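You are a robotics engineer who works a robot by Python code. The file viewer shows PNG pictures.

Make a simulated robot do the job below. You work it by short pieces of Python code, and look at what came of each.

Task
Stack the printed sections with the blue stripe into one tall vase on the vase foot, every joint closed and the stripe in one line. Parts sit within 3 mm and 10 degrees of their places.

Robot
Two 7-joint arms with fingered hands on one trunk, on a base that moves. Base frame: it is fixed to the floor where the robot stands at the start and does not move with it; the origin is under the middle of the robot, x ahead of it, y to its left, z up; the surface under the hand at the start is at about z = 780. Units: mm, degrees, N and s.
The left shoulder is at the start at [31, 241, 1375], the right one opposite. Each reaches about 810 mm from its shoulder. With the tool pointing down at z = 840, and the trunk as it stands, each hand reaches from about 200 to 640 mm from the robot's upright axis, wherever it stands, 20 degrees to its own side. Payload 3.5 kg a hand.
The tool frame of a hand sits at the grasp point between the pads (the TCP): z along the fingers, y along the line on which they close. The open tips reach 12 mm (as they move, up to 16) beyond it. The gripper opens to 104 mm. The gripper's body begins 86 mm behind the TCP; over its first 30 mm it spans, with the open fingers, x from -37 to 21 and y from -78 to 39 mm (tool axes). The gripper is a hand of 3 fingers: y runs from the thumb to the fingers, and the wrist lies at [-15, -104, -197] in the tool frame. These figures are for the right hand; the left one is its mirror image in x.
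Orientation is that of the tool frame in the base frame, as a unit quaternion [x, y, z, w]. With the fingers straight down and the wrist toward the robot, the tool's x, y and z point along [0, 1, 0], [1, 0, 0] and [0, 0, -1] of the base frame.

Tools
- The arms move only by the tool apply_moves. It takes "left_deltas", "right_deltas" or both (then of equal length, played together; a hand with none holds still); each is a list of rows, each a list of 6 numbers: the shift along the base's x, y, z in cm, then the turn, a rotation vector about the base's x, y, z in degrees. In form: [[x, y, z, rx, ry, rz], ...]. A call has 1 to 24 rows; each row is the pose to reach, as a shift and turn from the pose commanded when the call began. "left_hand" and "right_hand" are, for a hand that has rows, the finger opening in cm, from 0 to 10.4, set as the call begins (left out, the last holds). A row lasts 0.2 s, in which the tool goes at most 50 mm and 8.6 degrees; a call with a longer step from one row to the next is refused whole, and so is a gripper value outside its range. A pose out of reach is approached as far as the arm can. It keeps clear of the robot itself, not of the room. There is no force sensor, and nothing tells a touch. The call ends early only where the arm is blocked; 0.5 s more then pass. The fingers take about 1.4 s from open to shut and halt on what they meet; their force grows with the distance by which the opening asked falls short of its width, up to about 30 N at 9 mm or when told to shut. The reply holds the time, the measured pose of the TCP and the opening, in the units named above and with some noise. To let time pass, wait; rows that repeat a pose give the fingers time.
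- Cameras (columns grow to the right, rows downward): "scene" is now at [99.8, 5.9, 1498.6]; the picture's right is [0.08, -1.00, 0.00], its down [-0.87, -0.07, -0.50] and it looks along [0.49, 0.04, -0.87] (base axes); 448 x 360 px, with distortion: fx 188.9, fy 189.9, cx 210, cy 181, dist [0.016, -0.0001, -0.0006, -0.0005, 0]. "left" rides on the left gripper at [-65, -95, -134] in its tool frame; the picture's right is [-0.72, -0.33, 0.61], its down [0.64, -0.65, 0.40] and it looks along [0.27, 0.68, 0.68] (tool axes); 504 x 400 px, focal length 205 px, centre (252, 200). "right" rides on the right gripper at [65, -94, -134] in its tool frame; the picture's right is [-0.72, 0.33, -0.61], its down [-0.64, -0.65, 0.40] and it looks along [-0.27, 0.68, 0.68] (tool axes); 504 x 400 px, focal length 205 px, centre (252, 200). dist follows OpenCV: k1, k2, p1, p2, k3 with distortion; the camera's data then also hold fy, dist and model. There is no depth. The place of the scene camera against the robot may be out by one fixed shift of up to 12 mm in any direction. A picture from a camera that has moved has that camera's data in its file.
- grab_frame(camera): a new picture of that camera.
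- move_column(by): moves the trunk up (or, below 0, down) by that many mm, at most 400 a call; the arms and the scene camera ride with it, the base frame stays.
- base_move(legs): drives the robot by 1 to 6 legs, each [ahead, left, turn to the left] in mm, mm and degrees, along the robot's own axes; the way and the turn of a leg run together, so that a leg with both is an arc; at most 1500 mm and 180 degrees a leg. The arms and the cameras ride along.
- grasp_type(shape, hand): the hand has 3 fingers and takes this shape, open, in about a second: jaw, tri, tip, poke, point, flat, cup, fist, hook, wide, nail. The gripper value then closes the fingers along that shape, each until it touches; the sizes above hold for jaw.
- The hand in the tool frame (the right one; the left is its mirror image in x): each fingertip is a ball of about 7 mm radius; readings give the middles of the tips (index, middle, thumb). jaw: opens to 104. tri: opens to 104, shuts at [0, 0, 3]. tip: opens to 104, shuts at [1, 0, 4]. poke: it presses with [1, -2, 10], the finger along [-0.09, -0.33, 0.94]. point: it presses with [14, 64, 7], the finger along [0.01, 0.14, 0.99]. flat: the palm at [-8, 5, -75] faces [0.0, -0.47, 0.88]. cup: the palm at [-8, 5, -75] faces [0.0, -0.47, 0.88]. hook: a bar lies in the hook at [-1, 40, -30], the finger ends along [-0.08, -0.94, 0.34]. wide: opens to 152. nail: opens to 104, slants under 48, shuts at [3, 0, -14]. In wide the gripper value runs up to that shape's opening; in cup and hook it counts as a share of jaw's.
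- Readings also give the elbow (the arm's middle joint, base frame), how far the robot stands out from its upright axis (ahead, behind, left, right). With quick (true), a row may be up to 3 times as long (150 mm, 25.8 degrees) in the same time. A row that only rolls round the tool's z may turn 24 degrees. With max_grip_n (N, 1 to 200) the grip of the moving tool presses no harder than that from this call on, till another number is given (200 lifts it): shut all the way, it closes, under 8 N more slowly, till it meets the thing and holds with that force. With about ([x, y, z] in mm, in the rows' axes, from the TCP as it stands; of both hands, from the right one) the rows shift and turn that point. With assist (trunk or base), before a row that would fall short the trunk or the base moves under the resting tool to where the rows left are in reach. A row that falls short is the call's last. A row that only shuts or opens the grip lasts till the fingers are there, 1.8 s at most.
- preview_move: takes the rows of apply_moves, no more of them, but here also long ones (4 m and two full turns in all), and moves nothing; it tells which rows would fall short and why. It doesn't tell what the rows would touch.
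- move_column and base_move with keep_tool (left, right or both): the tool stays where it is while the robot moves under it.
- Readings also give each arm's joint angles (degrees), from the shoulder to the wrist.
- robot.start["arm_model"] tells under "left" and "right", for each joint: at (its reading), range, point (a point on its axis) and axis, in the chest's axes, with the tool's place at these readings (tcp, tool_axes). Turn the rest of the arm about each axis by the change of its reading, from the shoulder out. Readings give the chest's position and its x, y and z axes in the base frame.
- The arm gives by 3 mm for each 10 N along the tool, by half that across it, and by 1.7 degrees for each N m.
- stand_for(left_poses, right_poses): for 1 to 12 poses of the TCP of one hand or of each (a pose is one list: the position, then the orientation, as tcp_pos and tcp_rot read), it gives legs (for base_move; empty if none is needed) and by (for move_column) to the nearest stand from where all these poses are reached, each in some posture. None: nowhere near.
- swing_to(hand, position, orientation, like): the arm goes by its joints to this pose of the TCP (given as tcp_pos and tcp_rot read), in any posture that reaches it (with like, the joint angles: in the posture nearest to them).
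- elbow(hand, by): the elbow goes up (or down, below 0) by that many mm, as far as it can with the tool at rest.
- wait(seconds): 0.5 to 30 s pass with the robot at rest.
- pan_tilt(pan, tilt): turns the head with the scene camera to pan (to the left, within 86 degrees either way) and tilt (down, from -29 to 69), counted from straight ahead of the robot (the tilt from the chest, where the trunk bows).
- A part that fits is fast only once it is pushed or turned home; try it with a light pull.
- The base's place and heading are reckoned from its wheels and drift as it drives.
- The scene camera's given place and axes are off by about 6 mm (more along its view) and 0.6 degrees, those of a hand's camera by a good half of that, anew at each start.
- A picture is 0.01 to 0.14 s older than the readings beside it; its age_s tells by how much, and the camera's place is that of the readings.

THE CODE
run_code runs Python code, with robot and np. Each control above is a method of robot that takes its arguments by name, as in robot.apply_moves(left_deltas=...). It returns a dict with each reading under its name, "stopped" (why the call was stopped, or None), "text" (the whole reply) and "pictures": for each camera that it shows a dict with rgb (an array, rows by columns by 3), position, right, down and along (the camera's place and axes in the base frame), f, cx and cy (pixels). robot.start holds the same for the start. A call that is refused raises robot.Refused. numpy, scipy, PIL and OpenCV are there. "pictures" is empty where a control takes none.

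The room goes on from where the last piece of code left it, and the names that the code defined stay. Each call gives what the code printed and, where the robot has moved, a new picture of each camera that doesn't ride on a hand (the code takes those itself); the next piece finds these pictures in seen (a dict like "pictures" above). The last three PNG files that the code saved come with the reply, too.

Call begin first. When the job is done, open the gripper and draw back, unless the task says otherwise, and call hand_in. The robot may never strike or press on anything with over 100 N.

Request:
begin()

```text
The code runs in /workdir/runs/start0.
t: 0.0
left_tcp_pos: [375.3, 276.2, 1081.2]
left_tcp_rot: [0.707, 0.707, 0.0, -0.001]
left_gripper_width: 103.9
left_shape: jaw
left_fingertips: [[-5.4, 58.2, 2.7], [10.4, 58.8, 3.7], [0.0, -58.5, 2.9]]
left_joint angles: [3.7, 31.6, -2.8, 137.8, 23.7, -96.7, 24.7]
left_elbow: [67.4, 399.7, 1118.6]
right_tcp_pos: [387.7, -131.4, 1122.5]
right_tcp_rot: [0.707, 0.707, 0.0, 0.0]
right_gripper_width: 103.6
right_shape: jaw
right_fingertips: [[5.6, 57.9, 3.0], [-11.1, 59.7, 3.5], [0.4, -58.9, 2.3]]
right_joint angles: [16.6, -4.5, -20.4, 135.2, -12.7, -115.0, 12.0]
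right_elbow: [130.6, -207.7, 1092.4]
trunk travel left (down, up): [-469.0, 285.0]
robot x, y, heading: [-3.1, -0.8, 0.2]
stands out: [464.0, 240.0, 468.0, 297.0]
chest position: [11.4, -1.2, 1376.4]
chest axes: [[0.9995, 0.0, -0.0319], [0.0, 1.0, 0.0], [0.0319, 0.0, 0.9995]]
head pan, tilt: [4.5, 60.3]
at 0 s; pictures: scene
```

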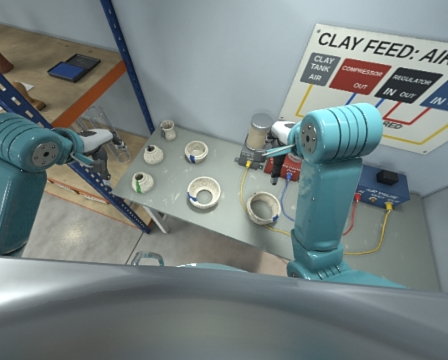

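```python
import cv2, json
from PIL import Image
print({k:v for k,v in robot.start.items() if k not in('pictures','text')})
def save(p,name,s=2,crop=None):
    im=p['rgb']
    if crop: im=im[crop[1]:crop[3],crop[0]:crop[2]]
    im=cv2.resize(im,None,fx=s,fy=s,interpolation=cv2.INTER_CUBIC)
    Image.fromarray(im).save(name)
def grab(c):
    r=robot.grab_frame(camera=c)
    return r['pictures'][c]
P={}
for c in ['scene','left','right']:
    p=grab(c);P[c]=p
    print(c,{k:v for k,v in p.items() if k!='rgb'})
save(P['scene'],'s.png',5,(100,90,320,250))
save(P['left'],'l.png',2)
save(P['right'],'r.png',2)
```

```text
{'stopped': None, 't': 0.0, 'left_tcp_pos': [375.3, 276.2, 1081.2], 'left_tcp_rot': [0.707, 0.707, 0.0, -0.001], 'left_gripper_width': 103.9, 'left_shape': 'jaw', 'left_fingertips': [[-5.4, 58.2, 2.7], [10.4, 58.8, 3.7], [0.0, -58.5, 2.9]], 'left_joint angles': [3.7, 31.6, -2.8, 137.8, 23.7, -96.7, 24.7], 'left_elbow': [67.4, 399.7, 1118.6], 'right_tcp_pos': [387.7, -131.4, 1122.5], 'right_tcp_rot': [0.707, 0.707, 0.0, 0.0], 'right_gripper_width': 103.6, 'right_shape': 'jaw', 'right_fingertips': [[5.6, 57.9, 3.0], [-11.1, 59.7, 3.5], [0.4, -58.9, 2.3]], 'right_joint angles': [16.6, -4.5, -20.4, 135.2, -12.7, -115.0, 12.0], 'right_elbow': [130.6, -207.7, 1092.4], 'trunk travel left (down, up)': [-469.0, 285.0], 'robot x, y, heading': [-3.1, -0.8, 0.2], 'stands out': [464.0, 240.0, 468.0, 297.0], 'chest position': [11.4, -1.2, 1376.4], 'chest axes': [[0.9995, 0.0, -0.0319], [0.0, 1.0, 0.0], [0.0319, 0.0, 0.9995]], 'head pan, tilt': [4.5, 60.3], 'arm_model': {'left': {'at': [3.71, 31.58, -2.78, 137.77, 23.75, -96.65, 24.72], 'range': [[-66.0, 170.0], [-23.0, 147.0], [-147.0, 147.0], [2.0, 144.0], [-164.0, 164.0], [-115.0, 115.0], [-172.0, 172.0]], 'point': [[20.0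, 173.5, 0.0], [20.0, 240.5, 0.0], [25.0, 287.9, -76.9], [65.3, 397.3, -255.3], [143.8, 369.5, -212.4], [263.1, 290.8, -88.2], [297.5, 290.8, -131.1]], 'axis': [[0.0, -1.0, 0.0], [0.9979, 0.0, 0.0647], [-0.0551, -0.5237, 0.8501], [-0.0145, -0.8509, -0.5251], [-0.6302, 0.4155, -0.6559], [-0.3259, -0.9083, -0.2623], [-0.627, 0.0, 0.779]], 'slides': [False, False, False, False, False, False, False], 'tcp': [373.8, 275.7, -282.0], 'tool_axes': [[0.0001, 1.0, 0.0], [0.9995, -0.0001, 0.032], [0.032, 0.0, -0.9995]]}, 'right': {'at': [16.64, -4.47, -20.35, 135.17, -12.7, -115.01, 12.04], 'range': [[-66.0, 170.0], [-23.0, 147.0], [-147.0, 147.0], [2.0, 144.0], [-164.0, 164.0], [-115.0, 115.0], [-172.0, 172.0]], 'point': [[20.0, -173.5, 0.0], [20.0, -240.5, 0.0], [45.8, -233.5, -86.4], [131.7, -207.0, -279.6], [193.5, -181.5, -214.1], [274.0, -145.7, -46.6], [308.5, -145.8, -89.4]], 'axis': [[0.0, -1.0, 0.0], [-0.9581, 0.0, -0.2864], [0.2855, 0.078, -0.9552], [0.3541, -0.9347, 0.0295], [0.4254, 0.1891, 0.885], [0.1624, -0.978, 0.1309], [0.6269, -0.0002, -0.7791]], 'slides': [False, False, False, False, False, False, False], 'tcp': [384.7, -130.7, -240.4], 'tool_axes': [[0.0001, 1.0, -0.0002], [0.9995, -0.0001, 0.0319], [0.0319, -0.0002, -0.9995]]}}}
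scene {'position': array([  99.8,    5.9, 1498.6]), 'right': array([ 0.0785, -0.9969,  0.    ]), 'down': array([-0.8661, -0.0682, -0.4952]), 'along': array([ 0.4936,  0.0389, -0.8688]), 'f': 188.9, 'cx': 210.0, 'cy': 181.0, 'fy': 189.9, 'dist': array([ 0.016 , -0.0001, -0.0006, -0.0005,  0.    ]), 'model': 'radial', 'age_s': 0.023}
left {'position': array([ 281.7,  210.7, 1217.1]), 'right': array([-0.3271, -0.7196, -0.6125]), 'down': array([-0.6513,  0.6413, -0.4057]), 'along': array([ 0.6847,  0.2662, -0.6784]), 'f': 204.8, 'cx': 252.0, 'cy': 200.0, 'age_s': 0.042}
right {'position': array([ 293.2,  -65.4, 1257.5]), 'right': array([ 0.3278, -0.7182,  0.6138]), 'down': array([-0.6525, -0.642 , -0.4026]), 'along': array([ 0.6832, -0.2686, -0.6791]), 'f': 204.8, 'cx': 252.0, 'cy': 200.0, 'age_s': 0.031}
at 0 s; pictures: s.png, l.png, r.png
```

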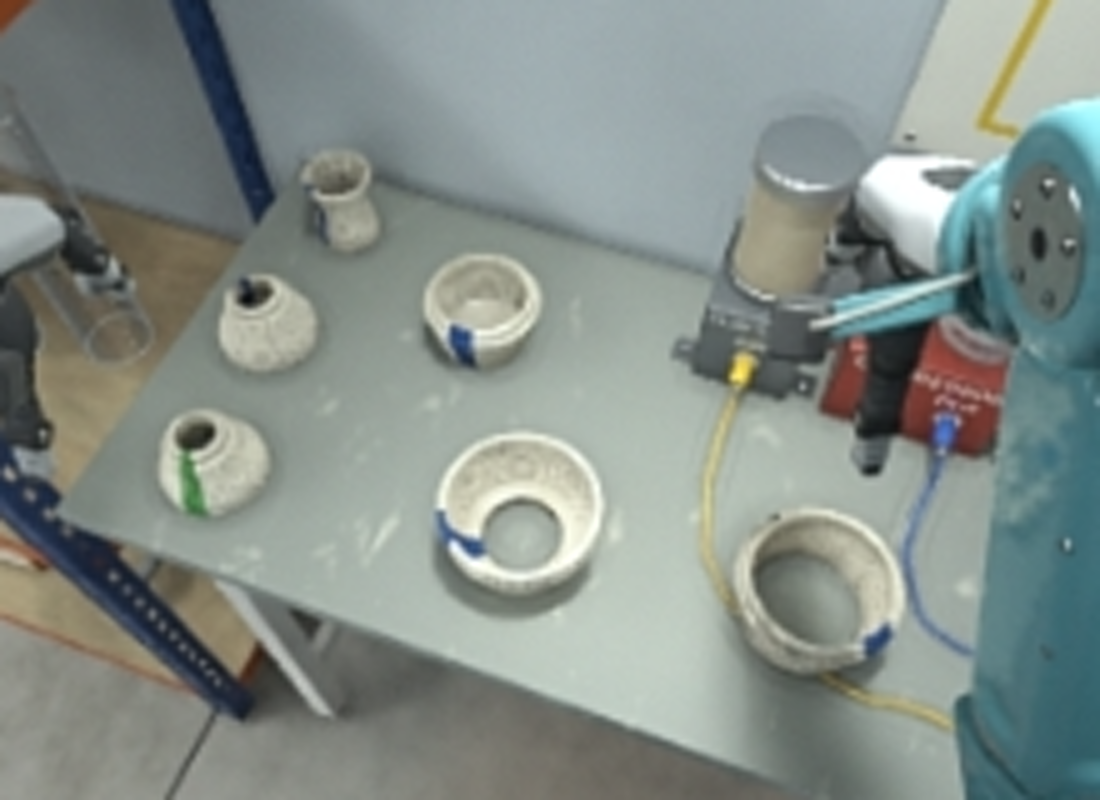

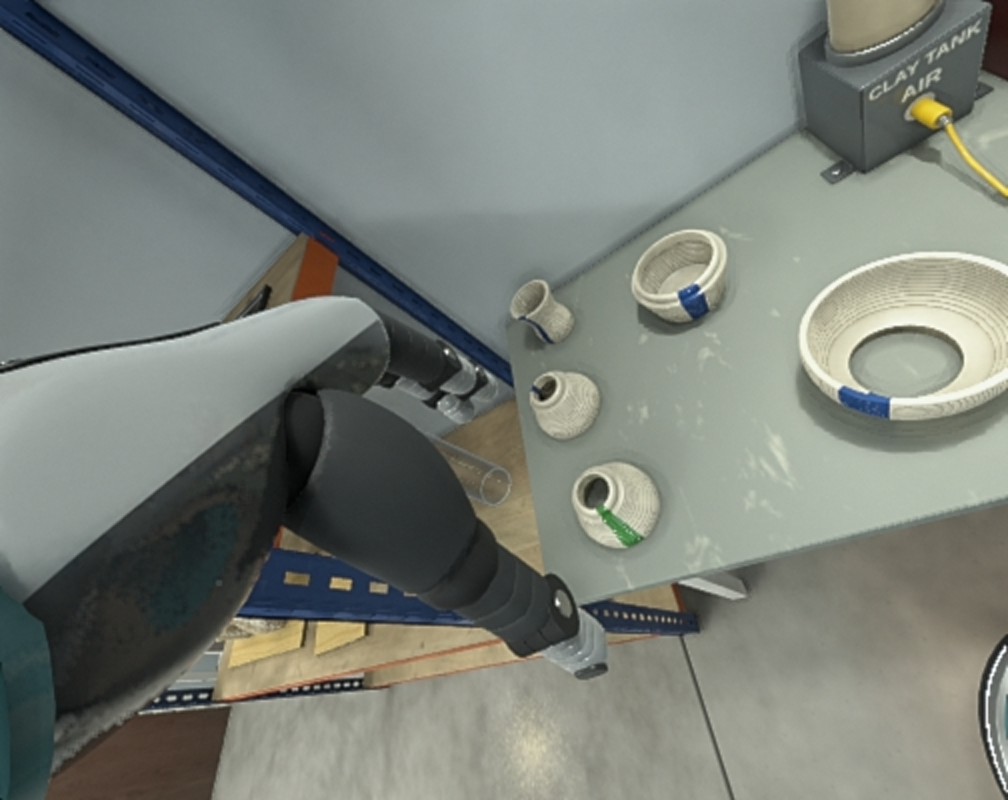

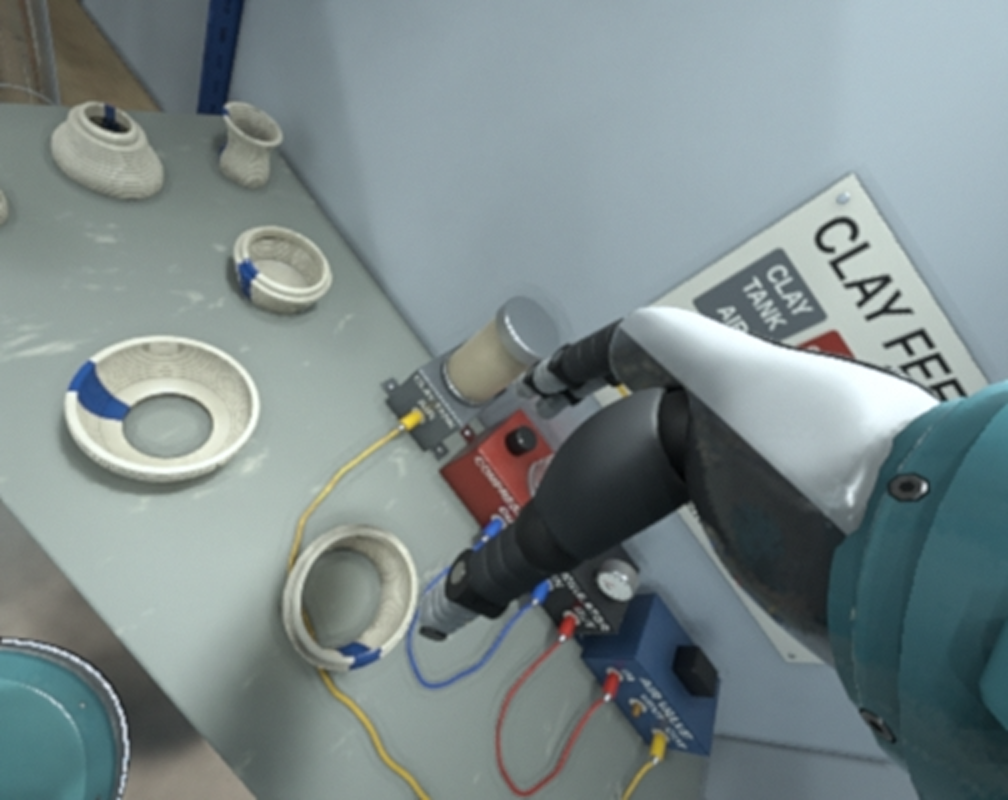

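```python
from scipy.spatial.transform import Rotation as Rot
from scipy.optimize import least_squares
np.set_printoptions(precision=1,suppress=True)
def proj(p,X):
    X=np.atleast_2d(np.array(X,float))-p['position']
    x=X@p['right'];y=X@p['down'];z=X@p['along']
    x=x/z;y=y/z
    if 'dist' in p:
        k1,k2,p1,p2,k3=p['dist'];r2=x*x+y*y
        d=1+k1*r2+k2*r2*r2
        x,y=x*d+2*p1*x*y+p2*(r2+2*x*x),y*d+p1*(r2+2*y*y)+2*p2*x*y
    return np.stack([p['cx']+p['f']*x,p['cy']+p.get('fy',p['f'])*y],1)
def ray(p,u,v):
    x=(u-p['cx'])/p['f'];y=(v-p['cy'])/p.get('fy',p['f'])
    if 'dist' in p:
        K=np.array([[p['f'],0,p['cx']],[0,p['fy'],p['cy']],[0,0,1]])
        x,y=cv2.undistortPoints(np.array([[[u,v]]],float),K,np.array(p['dist']))[0,0]
    d=x*p['right']+y*p['down']+p['along']
    return d/np.linalg.norm(d)
def onz(p,u,v,z):
    d=ray(p,u,v);return p['position']+d*(z-p['position'][2])/d[2]
def tri(obs):
    A=np.zeros((3,3));b=np.zeros(3)
    for p,u,v in obs:
        d=ray(p,u,v);M=np.eye(3)-np.outer(d,d);A+=M;b+=M@p['position']
    X=np.linalg.solve(A,b)
    return X,[np.round(proj(p,X)[0]-[u,v],1) for p,u,v in obs]
S=P['scene'];L=P['left'];R=P['right']
def sc(u,v):return (100+(u+.5)/5-.5,90+(v+.5)/5-.5)
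print('foot',tri([(S,*sc(483,298)),(L,679/2,268/2),(R,283/2,263/2)]))
print('bowl top',tri([(S,*sc(520,510)),(L,922/2,332/2),(R,162/2,403/2)]))
print('bowl bot',tri([(S,*sc(521,535)),(L,906/2,362/2),(R,167/2,425/2)]))
print('ring',tri([(S,*sc(826,583)),(R,355/2,593/2)]))
print('sh',tri([(S,*sc(253,293)),(L,544/2,388/2),(R,106/2,117/2)]))
print('neck',tri([(S,*sc(337,173)),(L,530/2,299/2),(R,252/2,122/2)]))
print('green',tri([(S,*sc(195,433)),(L,597/2,491/2)]))
for n,uv in dict(c1=(60,505),c2=(320,150),e1=(800,795),e2=(700,270)).items():print(n,onz(S,*sc(*uv),780))
save(L,'l.png',5,(240,100,504,290))
save(R,'r.png',4,(0,30,250,350))
```

```text
foot (array([632.2,  99.1, 842.1]), [array([ 2.3, -0.5]), array([-1.4,  0.9]), array([-3.8, -1.1])])
bowl top (array([419.2,  47.4, 859.9]), [array([ 2.1, -0.8]), array([-5.4, -0.5]), array([-7.4,  1.9])])
bowl bot (array([426.7,  47.2, 801.2]), [array([ 2.4, -0.9]), array([-4. ,  0.5]), array([-6.7,  1. ])])
ring (array([ 400.1, -191.2,  801. ]), [array([ 0.9, -0. ]), array([-1.6, -0.8])])
sh (array([634.1, 308.9, 832.8]), [array([ 2.1, -1.5]), array([-0.8,  1.9]), array([-4.3, -0.5])])
neck (array([760. , 250.8, 857.3]), [array([ 2.2, -1. ]), array([-0.7,  1.3]), array([-3.5, -1.3])])
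green (array([441.5, 296.4, 900.9]), [array([ 0.2, -0.6]), array([0.6, 1.3])])
c1 [428.8 449.8 780. ]
c2 [863.2 314.8 780. ]
e1 [ 241.8 -163.7  780. ]
e2 [729.8 -90.8 780. ]
at 0 s; pictures: l.png, r.png
```

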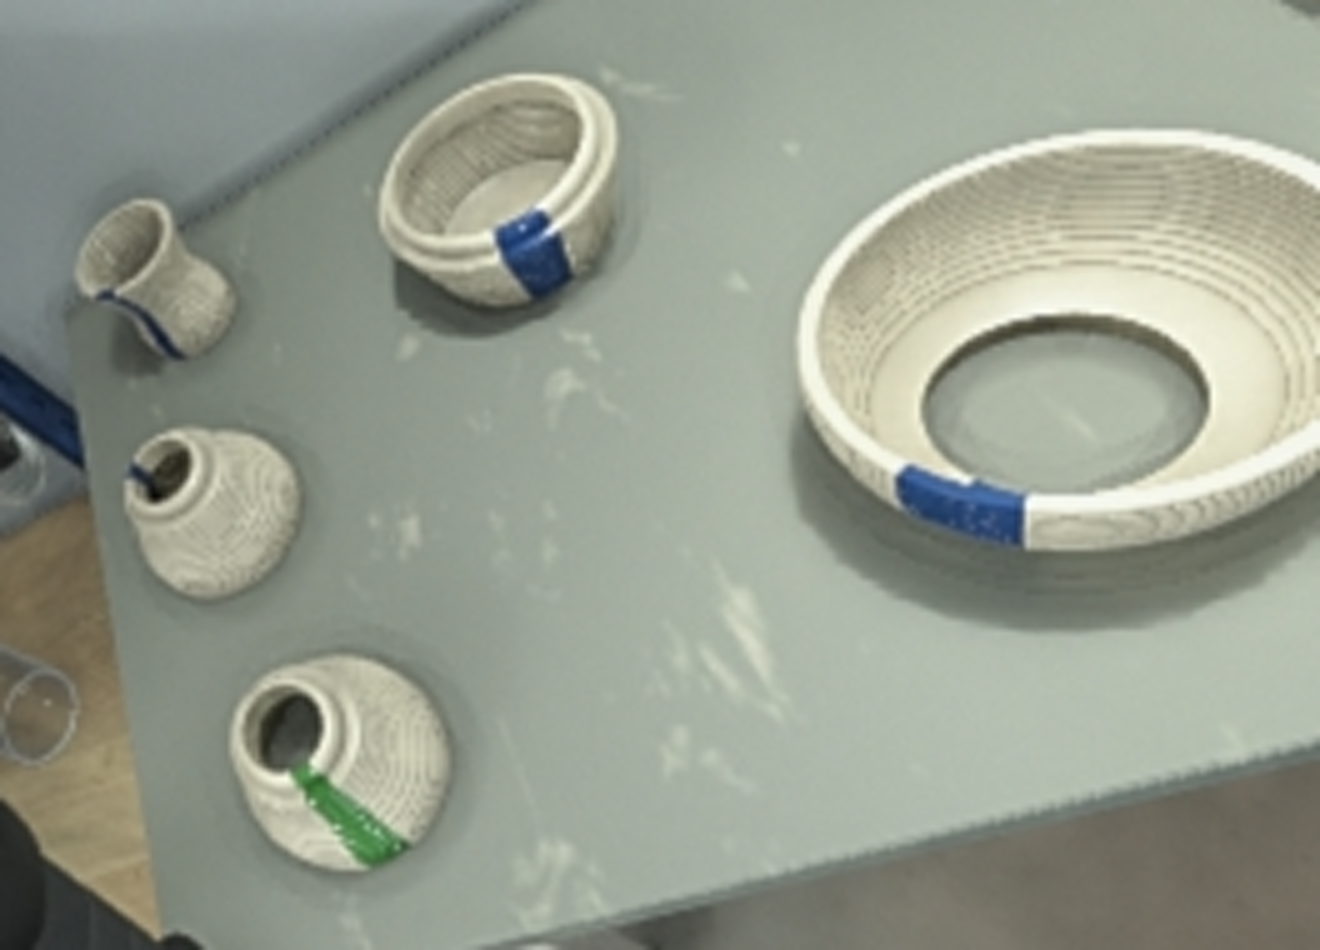

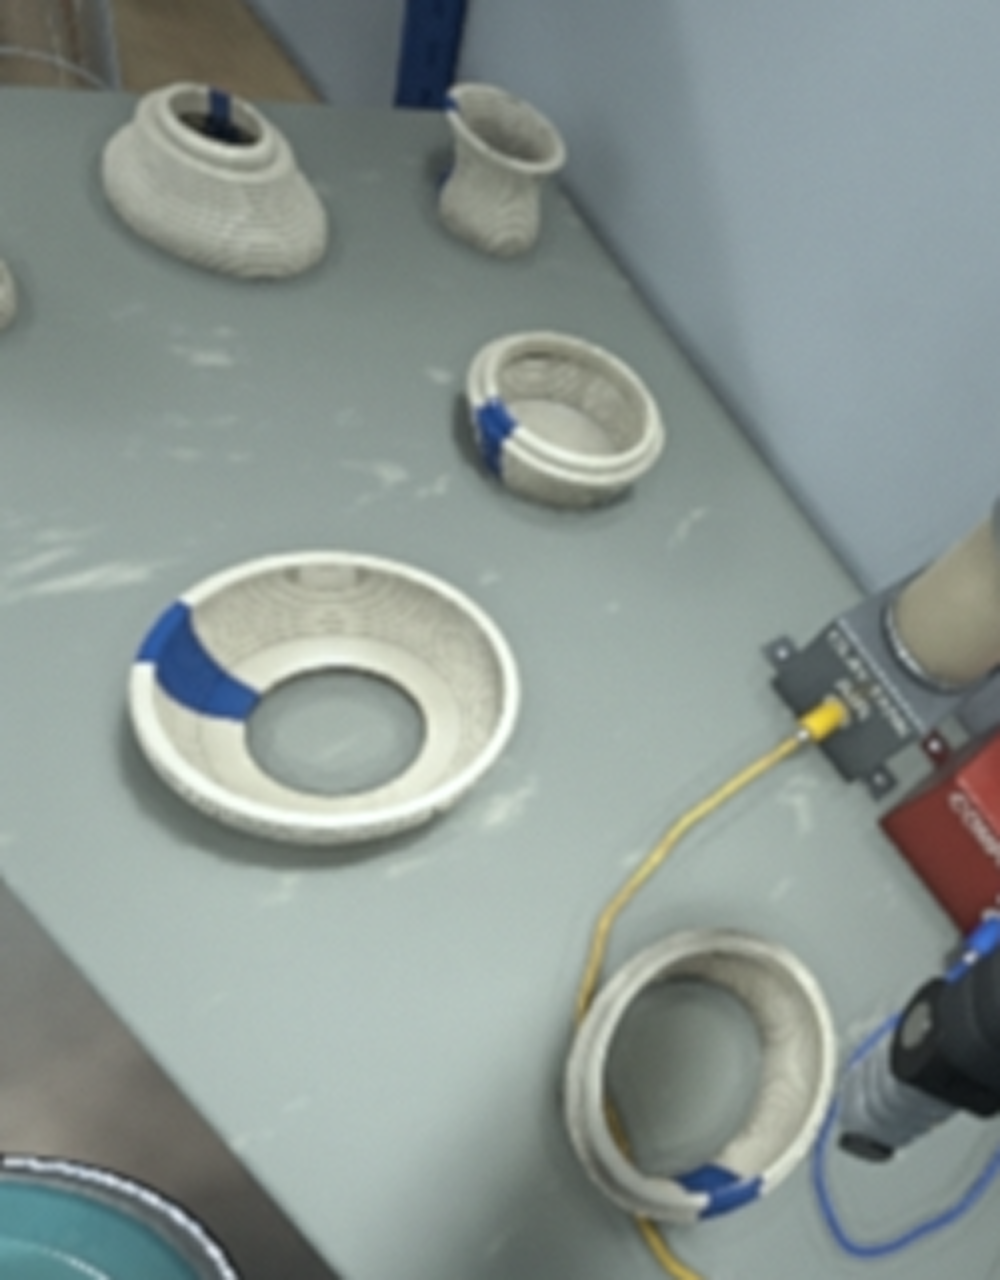

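```python
ims=[]
for pan,tilt in [(55,40),(0,25),(-55,45),(-17,55)]:
    r=robot.pan_tilt(pan=pan,tilt=tilt)
    p=r['pictures'].get('scene') or grab('scene')
    ims.append(p['rgb'])
Image.fromarray(cv2.resize(np.vstack([np.hstack(ims[:2]),np.hstack(ims[2:])]),None,fx=1.8,fy=1.8,interpolation=cv2.INTER_CUBIC)).save('s.png')
print(r['text'])
```

```text
t: 6.3
left_tcp_pos: [375.3, 276.2, 1081.2]
left_tcp_rot: [0.707, 0.707, 0.0, -0.001]
left_gripper_width: 103.9
left_shape: jaw
left_fingertips: [[-5.4, 58.2, 2.7], [10.4, 58.8, 3.7], [0.0, -58.5, 2.9]]
left_joint angles: [3.7, 31.6, -2.8, 137.8, 23.7, -96.6, 24.7]
left_elbow: [67.4, 399.7, 1118.6]
right_tcp_pos: [387.8, -131.4, 1122.5]
right_tcp_rot: [0.707, 0.707, 0.0, 0.0]
right_gripper_width: 103.6
right_shape: jaw
right_fingertips: [[5.6, 57.9, 3.0], [-11.1, 59.7, 3.5], [0.4, -58.9, 2.3]]
right_joint angles: [16.6, -4.5, -20.3, 135.2, -12.7, -115.0, 12.0]
right_elbow: [130.6, -207.7, 1092.4]
trunk travel left (down, up): [-469.0, 285.0]
robot x, y, heading: [-3.1, -0.8, 0.2]
stands out: [464.0, 240.0, 468.0, 297.0]
chest position: [11.4, -1.2, 1376.4]
chest axes: [[0.9995, 0.0, -0.0319], [0.0, 1.0, 0.0], [0.0319, 0.0, 0.9995]]
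head pan, tilt: [-17.1, 54.9]
at 6 s; pictures: scene, s.png
```

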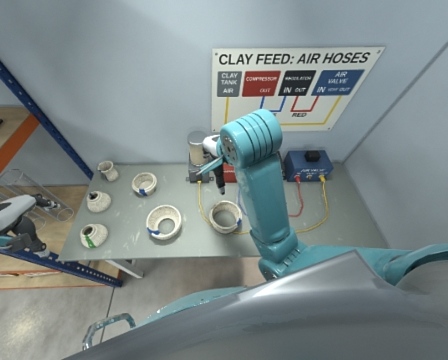

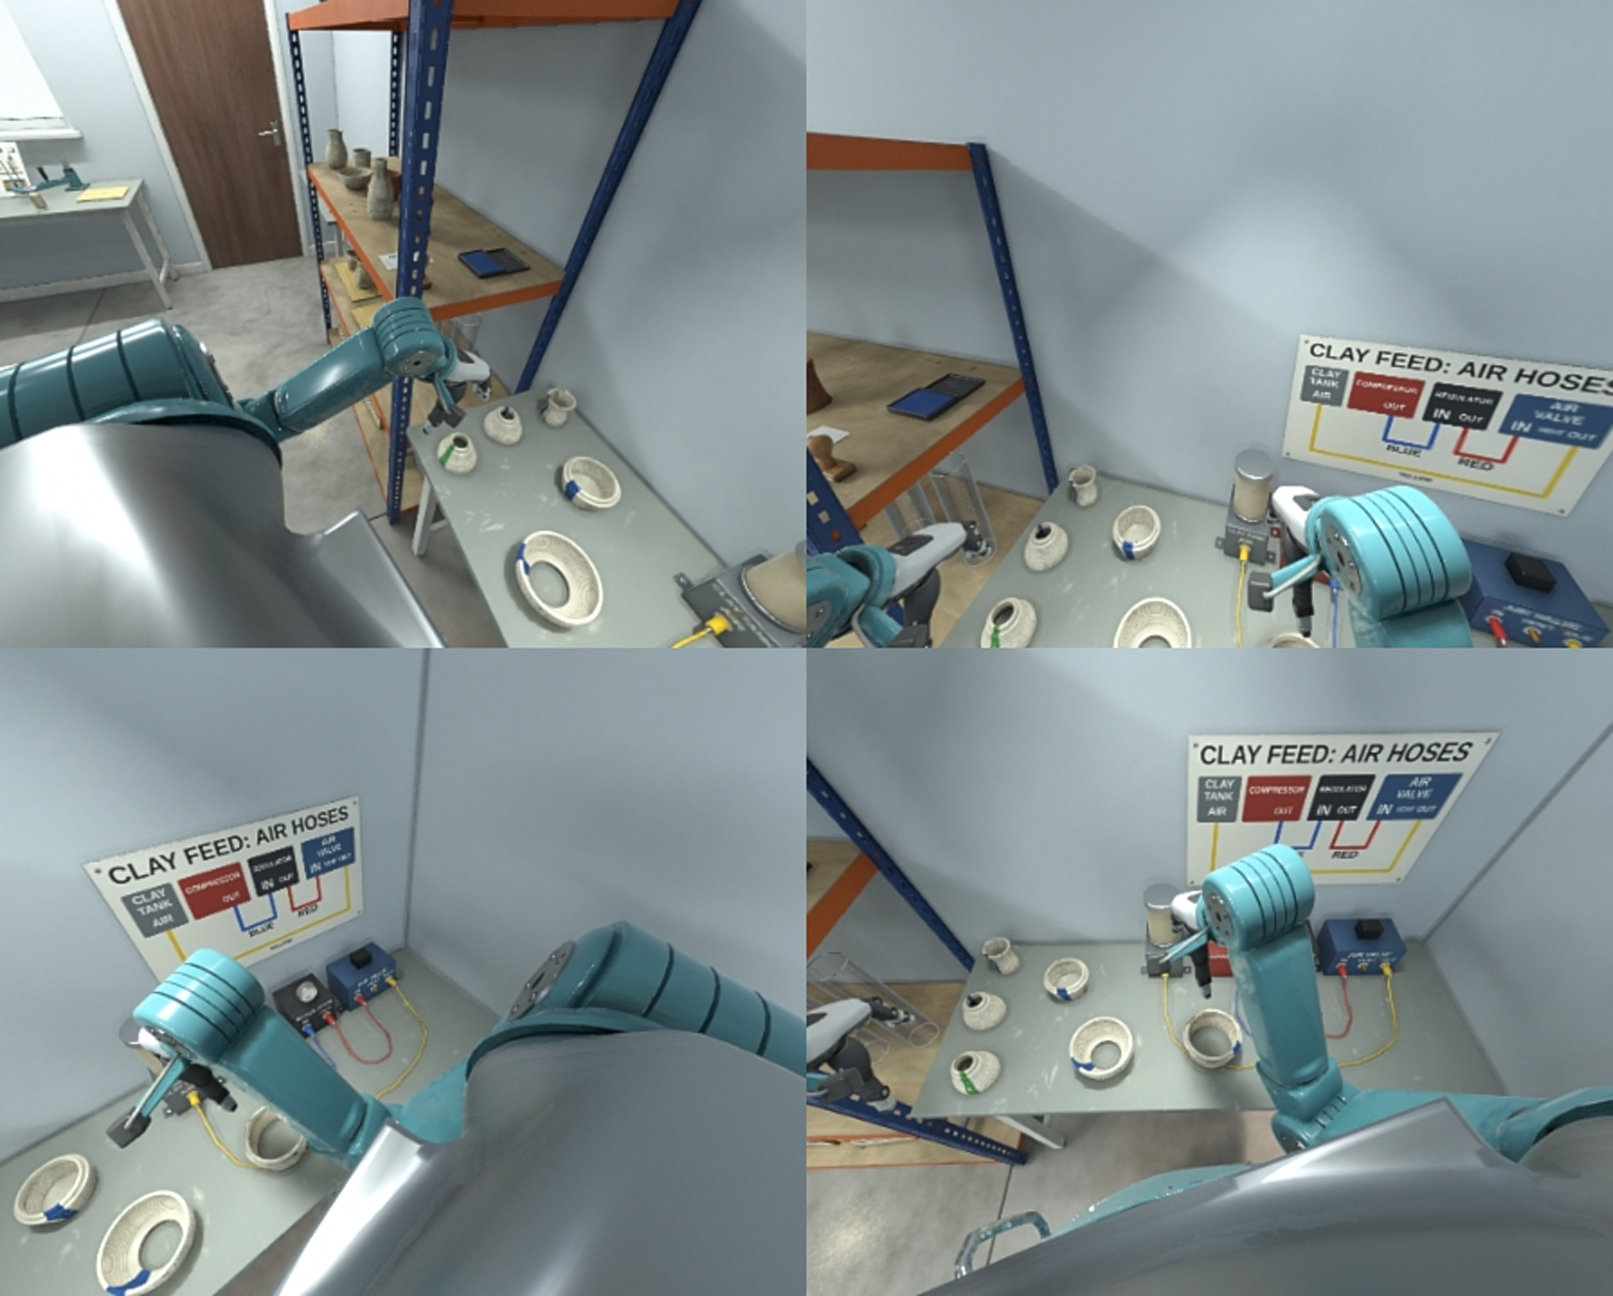

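```python
import time,pickle
ST={'r':r}
def upd(r):
    ST['r']=r
    if r.get('stopped'): print('STOPPED:',r['stopped'])
    return r
def pose(h):
    r=ST['r'];return np.array(r[h+'_tcp_pos'],float),Rot.from_quat(r[h+'_tcp_rot'])
RD=Rot.from_matrix(np.array([[0,1,0],[1,0,0],[0,0,-1.]]).T)
def Rz(a):return Rot.from_euler('z',a,degrees=True)
def Ry(a):return Rot.from_euler('y',a,degrees=True)
def Rx(a):return Rot.from_euler('x',a,degrees=True)
def mkrows(h,pos,Rt,step=35,astep=7,n=None,ease=True):
    p0,R0=pose(h)
    d=np.zeros(3) if pos is None else np.array(pos,float)-p0
    rv=np.zeros(3) if Rt is None else (Rt*R0.inv()).as_rotvec(degrees=True)
    if n is None:n=max(1,int(np.ceil(max(np.linalg.norm(d)/step,np.linalg.norm(rv)/astep))))
    return [list(map(float,np.r_[d/10*s,rv*s])) for s in np.arange(1,n+1)/n]
def go(h,pos=None,Rt=None,step=35,astep=7,grip=None,v=True,**kw):
    while True:
        rows=mkrows(h,pos,Rt,step,astep)
        a={h+'_deltas':rows[:24]}
        if grip is not None:a[h+'_hand']=grip/10
        r=upd(robot.apply_moves(**a,**kw))
        if len(rows)<=24 or r.get('stopped'):break
        p,Rr=pose(h)
        if 'short' in r['text']:break
    p,Rr=pose(h)
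    if v:
        e=np.zeros(3) if pos is None else p-np.array(pos)
        ea=0 if Rt is None else np.degrees((Rt*Rr.inv()).magnitude())
        print(h,'at',p,'err',e,'ang %.1f'%ea,'w',r[h+'_gripper_width'],'J',np.array(r[h+'_joint angles']),'elb',np.array(r[h+'_elbow']))
        ex=[l for l in r['text'].split('\n') if not l.startswith(('t:','left_','right_','trunk travel','robot x','stands out','chest','head'))]
        if ex:print(ex)
    return r
def prev(h,pos,Rt):
    r=robot.preview_move(**{h+'_deltas':mkrows(h,pos,Rt,n=6)})
    return r['text']
V=[]
def snap(c,tag=''):
    r=robot.grab_frame(camera=c);p=r['pictures'][c]
    p['cam']=c;p['tag']=tag
    if 'left_tcp_pos' in r: ST['r']=r
    p['st']=ST['r'].copy();p['st'].pop('pictures',None)
    V.append(p);p['i']=len(V)-1
    return p
print(prev('left',[480,200,1000],RD))
print(prev('left',[632,99,950],RD))
print(prev('left',[760,250,860],RD))
print(prev('right',[400,-190,830],RD))
print(robot.stand_for(left_poses=[[760,250,860]+list(RD.as_quat()),[632,99,1100]+list(RD.as_quat())]))
print(robot.grab_frame(camera='left').keys())
```

```text
every row is in reach
left fingertips at the last pose, as now bent (base frame): [[539.0, 194.0, 997.0], [540.0, 211.0, 996.0], [422.0, 200.0, 998.0]]
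every row is in reach
left fingertips at the last pose, as now bent (base frame): [[691.0, 93.0, 947.0], [692.0, 110.0, 946.0], [574.0, 99.0, 948.0]]
left hand would fall short: row 5, 6 (row 5: the arm is stretched; short by 44.0 mm and 0.0 degrees; the last pose is in reach with the trunk moved by -350.0 mm; with assist the robot looks for a place from which the rows are in reach)
left fingertips at the last pose, as now bent (base frame): [[819.0, 244.0, 857.0], [820.0, 261.0, 856.0], [702.0, 250.0, 858.0]]
every row is in reach
right fingertips at the last pose, as now bent (base frame): [[459.0, -183.0, 827.0], [460.0, -200.0, 826.0], [342.0, -189.0, 828.0]]
{'stopped': None, 'text': 'legs: [[150.0, 0.0, 0.0]]\nby: -200.0', 'legs': [[150.0, 0.0, 0.0]], 'by': -200.0, 'pictures': {}}
dict_keys(['stopped', 'text', 'taken', 'pictures'])
at 6 s; pictures: scene
```

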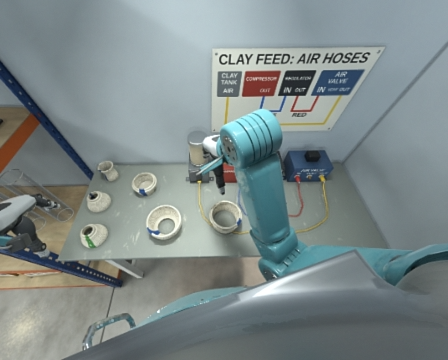

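```python
for k,p in P.items():
    p['cam']=k;p['tag']='start';p['st']={a:b for a,b in robot.start.items() if a!='pictures'};V.append(p);p['i']=len(V)-1
go('left',[480,230,1000],RD); a=snap('left')
go('left',[560,130,980],RD); b=snap('left')
go('left',[400,100,1000],RD); c=snap('left')
save(a,'a.png',2.5);save(b,'b.png',2.5);save(c,'c.png',2.5)
print(a['i'],b['i'],c['i'])
```

```text
left at [ 479.5  230.7 1001.1] err [-0.5  0.7  1.1] ang 0.2 w 103.9 J [ 16.5  21.3 -17.4 108.2  12.2 -80.2  22.5] elb [ 131.   341.7 1109. ]
["left joints allow a turn about the tool's z of: [190.0, -110.0]"]
left at [559.6 130.  980.8] err [-0.4  0.   0.8] ang 0.1 w 103.9 J [ 34.7  10.9 -34.3  81.5   6.9 -72.1  33.1] elb [ 214.6  283.3 1136.5]
["left joints allow a turn about the tool's z of: [90.0, -80.0]"]
left at [403.1  98.1 999. ] err [ 3.1 -1.9 -1. ] ang 0.3 w 103.9 J [ 15.2  15.6 -40.6 118.7  -4.3 -90.7  42.8] elb [ 122.6  303.8 1089.7]
["left joints allow a turn about the tool's z of: [240.0, -50.0]"]
3 4 5
at 11 s; pictures: scene, a.png, b.png, c.png
```

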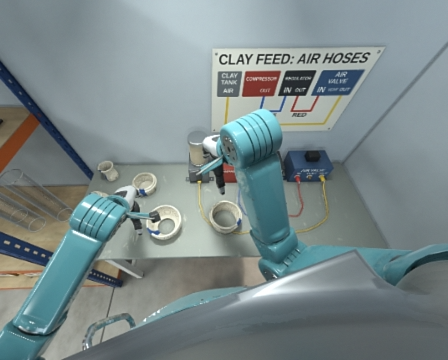

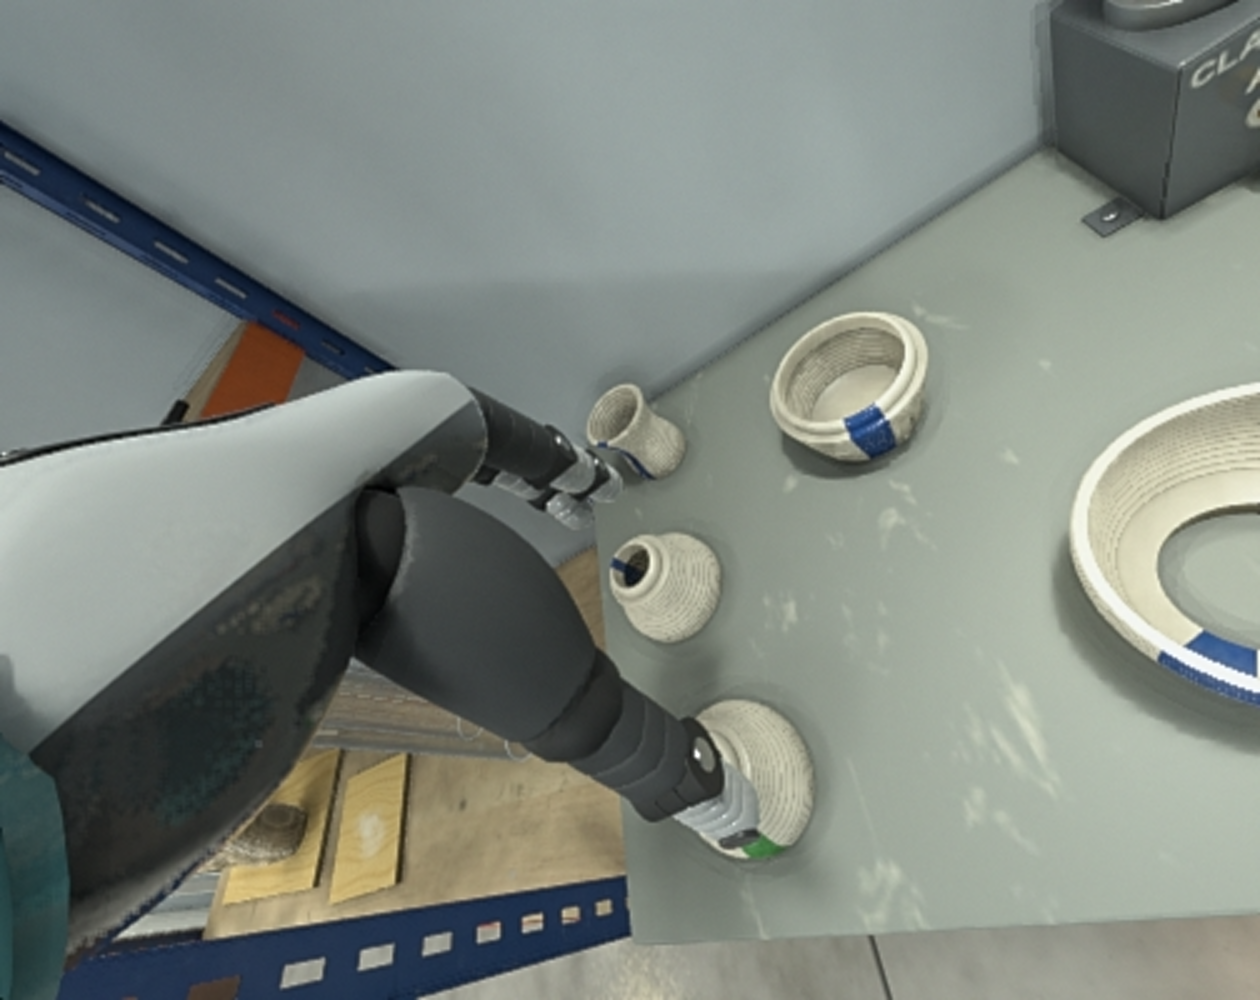

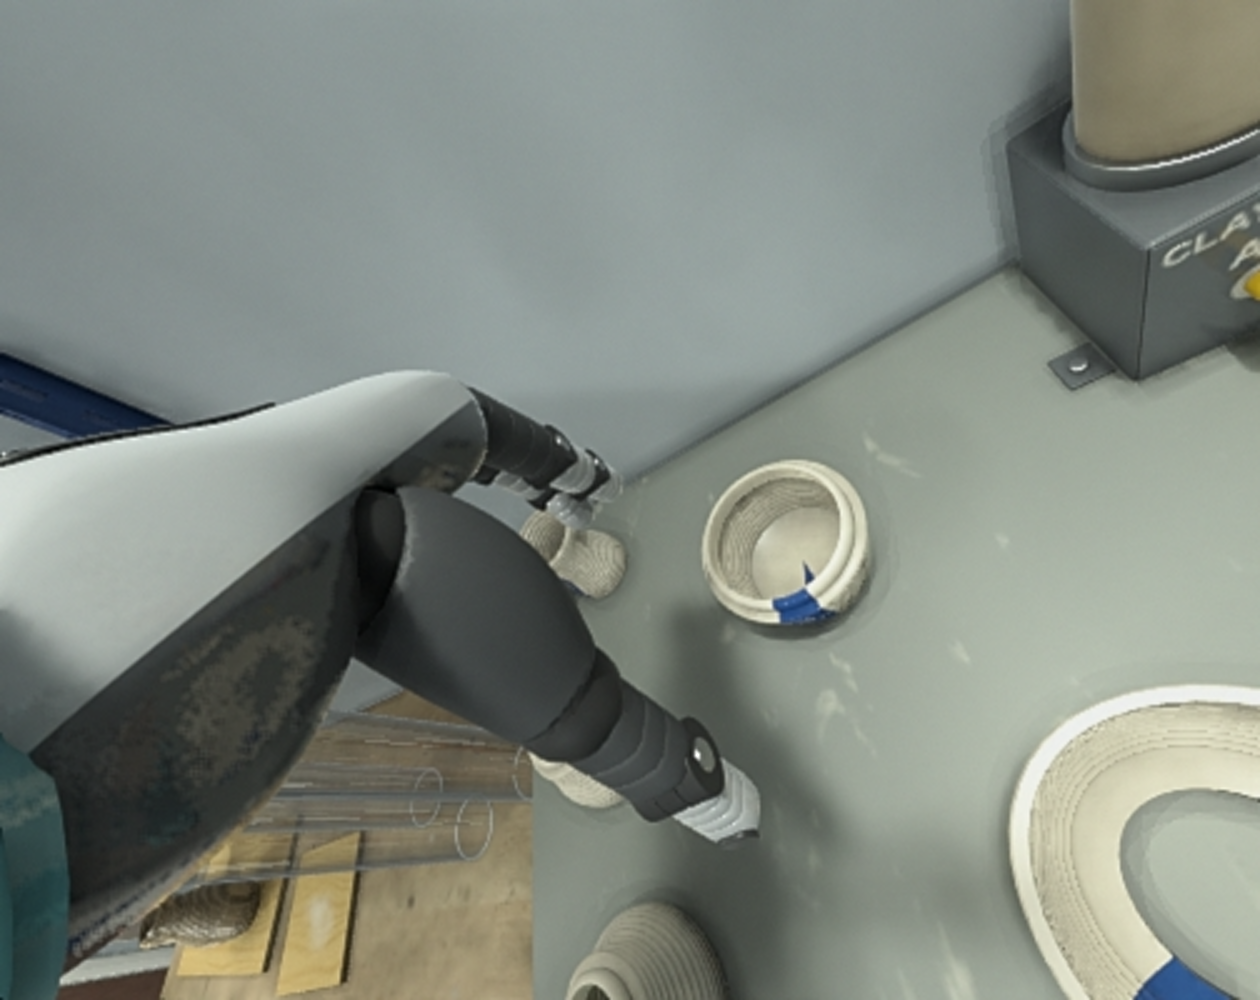

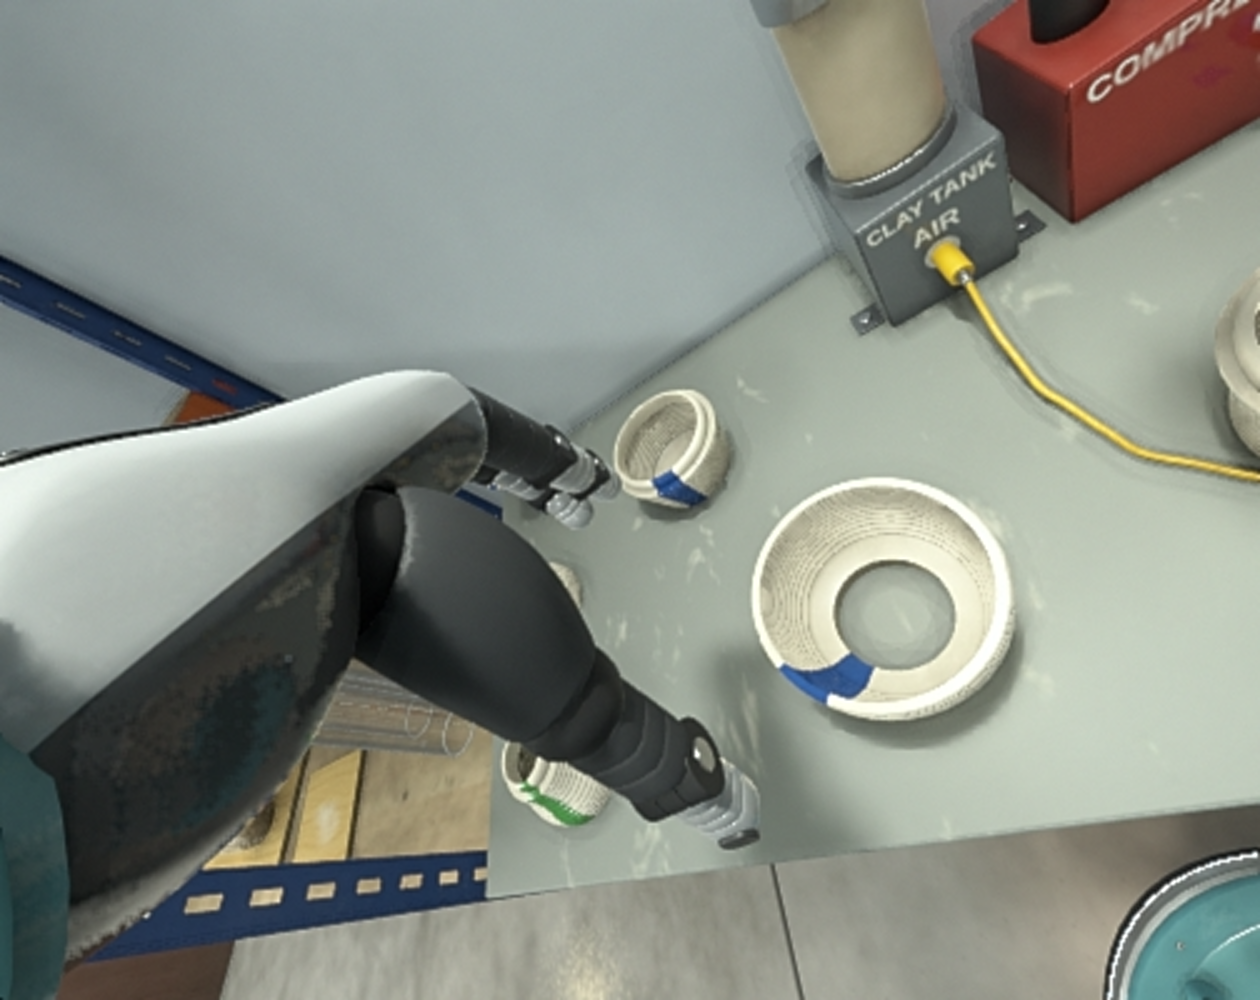

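```python
go('left',[420,140,960],Rz(-35)*RD); a=snap('left')
go('left',[560,200,960],Rz(-30)*RD); b=snap('left')
go('left',[470,250,960],Rz(25)*RD); c=snap('left')
go('left',[400,260,1050],RD); d=snap('left')
go('right',[400,-200,1000],RD); e=snap('right')
go('right',[400,-240,940],Rz(30)*RD); f=snap('right')
def mosaic(ps,name,s=1.6,nc=2):
    ims=[cv2.resize(p['rgb'] if isinstance(p,dict) else p,None,fx=s,fy=s,interpolation=cv2.INTER_CUBIC) for p in ps]
    H=max(i.shape[0] for i in ims);W=max(i.shape[1] for i in ims)
    nr=(len(ims)+nc-1)//nc
    out=np.zeros((H*nr,W*nc,3),np.uint8)
    for k,(i,p) in enumerate(zip(ims,ps)):
        if isinstance(p,dict):cv2.putText(i,str(p.get('i')),(5,25),0,0.8,(255,0,0),2)
        out[k//nc*H:k//nc*H+i.shape[0],k%nc*W:k%nc*W+i.shape[1]]=i
    Image.fromarray(out).save(name)
mosaic([a,b,c,d],'a.png');save(e,'b.png',2.5);save(f,'c.png',2.5)
```

```text
left at [418.8 141.  960.9] err [-1.2  1.   0.9] ang 0.2 w 103.9 J [ 18.8  33.9 -39.3 110.2  31.1 -63.2  10.1] elb [ 129.4  392.5 1132.7]
["left joints allow a turn about the tool's z of: [190.0, -100.0]"]
left at [560.5 201.1 957.4] err [ 0.5  1.1 -2.6] ang 0.7 w 103.9 J [ 38.4  26.7 -37.5  73.6  46.2 -55.7  -8.6] elb [ 214.8  360.3 1162.9]
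["left joints allow a turn about the tool's z of: [50.0, -120.0]"]
left at [470.3 250.  962.5] err [0.3 0.  2.5] ang 0.8 w 103.9 J [ 17.3  24.3 -28.2 104.2  -1.4 -84.6  55.2] elb [ 130.4  351.7 1112.3]
["left joints allow a turn about the tool's z of: [180.0, -150.0]"]
left at [ 397.5  256.3 1048.8] err [-2.5 -3.7 -1.2] ang 0.5 w 103.9 J [  9.7  43.6 -20.3 130.7  23.7 -84.6  39.7] elb [  89.1  440.1 1154.3]
["left joints allow a turn about the tool's z of: [230.0, -40.0]"]
right at [ 400.4 -198.9 1000. ] err [0.4 1.1 0. ] ang 0.2 w 103.3 J [  2.6  16.7 -16.5 125.    3.2 -85.8  22.9] elb [  62.7 -321.9 1082.4]
["right joints allow a turn about the tool's z of: [50.0, -230.0]"]
right at [ 399.7 -240.2  940.3] err [-0.3 -0.2  0.3] ang 0.2 w 103.3 J [  1.   34.  -14.8 110.8  37.3 -61.8  -7.4] elb [  57.1 -402.3 1121.6]
["right joints allow a turn about the tool's z of: [70.0, -190.0]"]
at 20 s; pictures: scene, a.png, b.png, c.png
```

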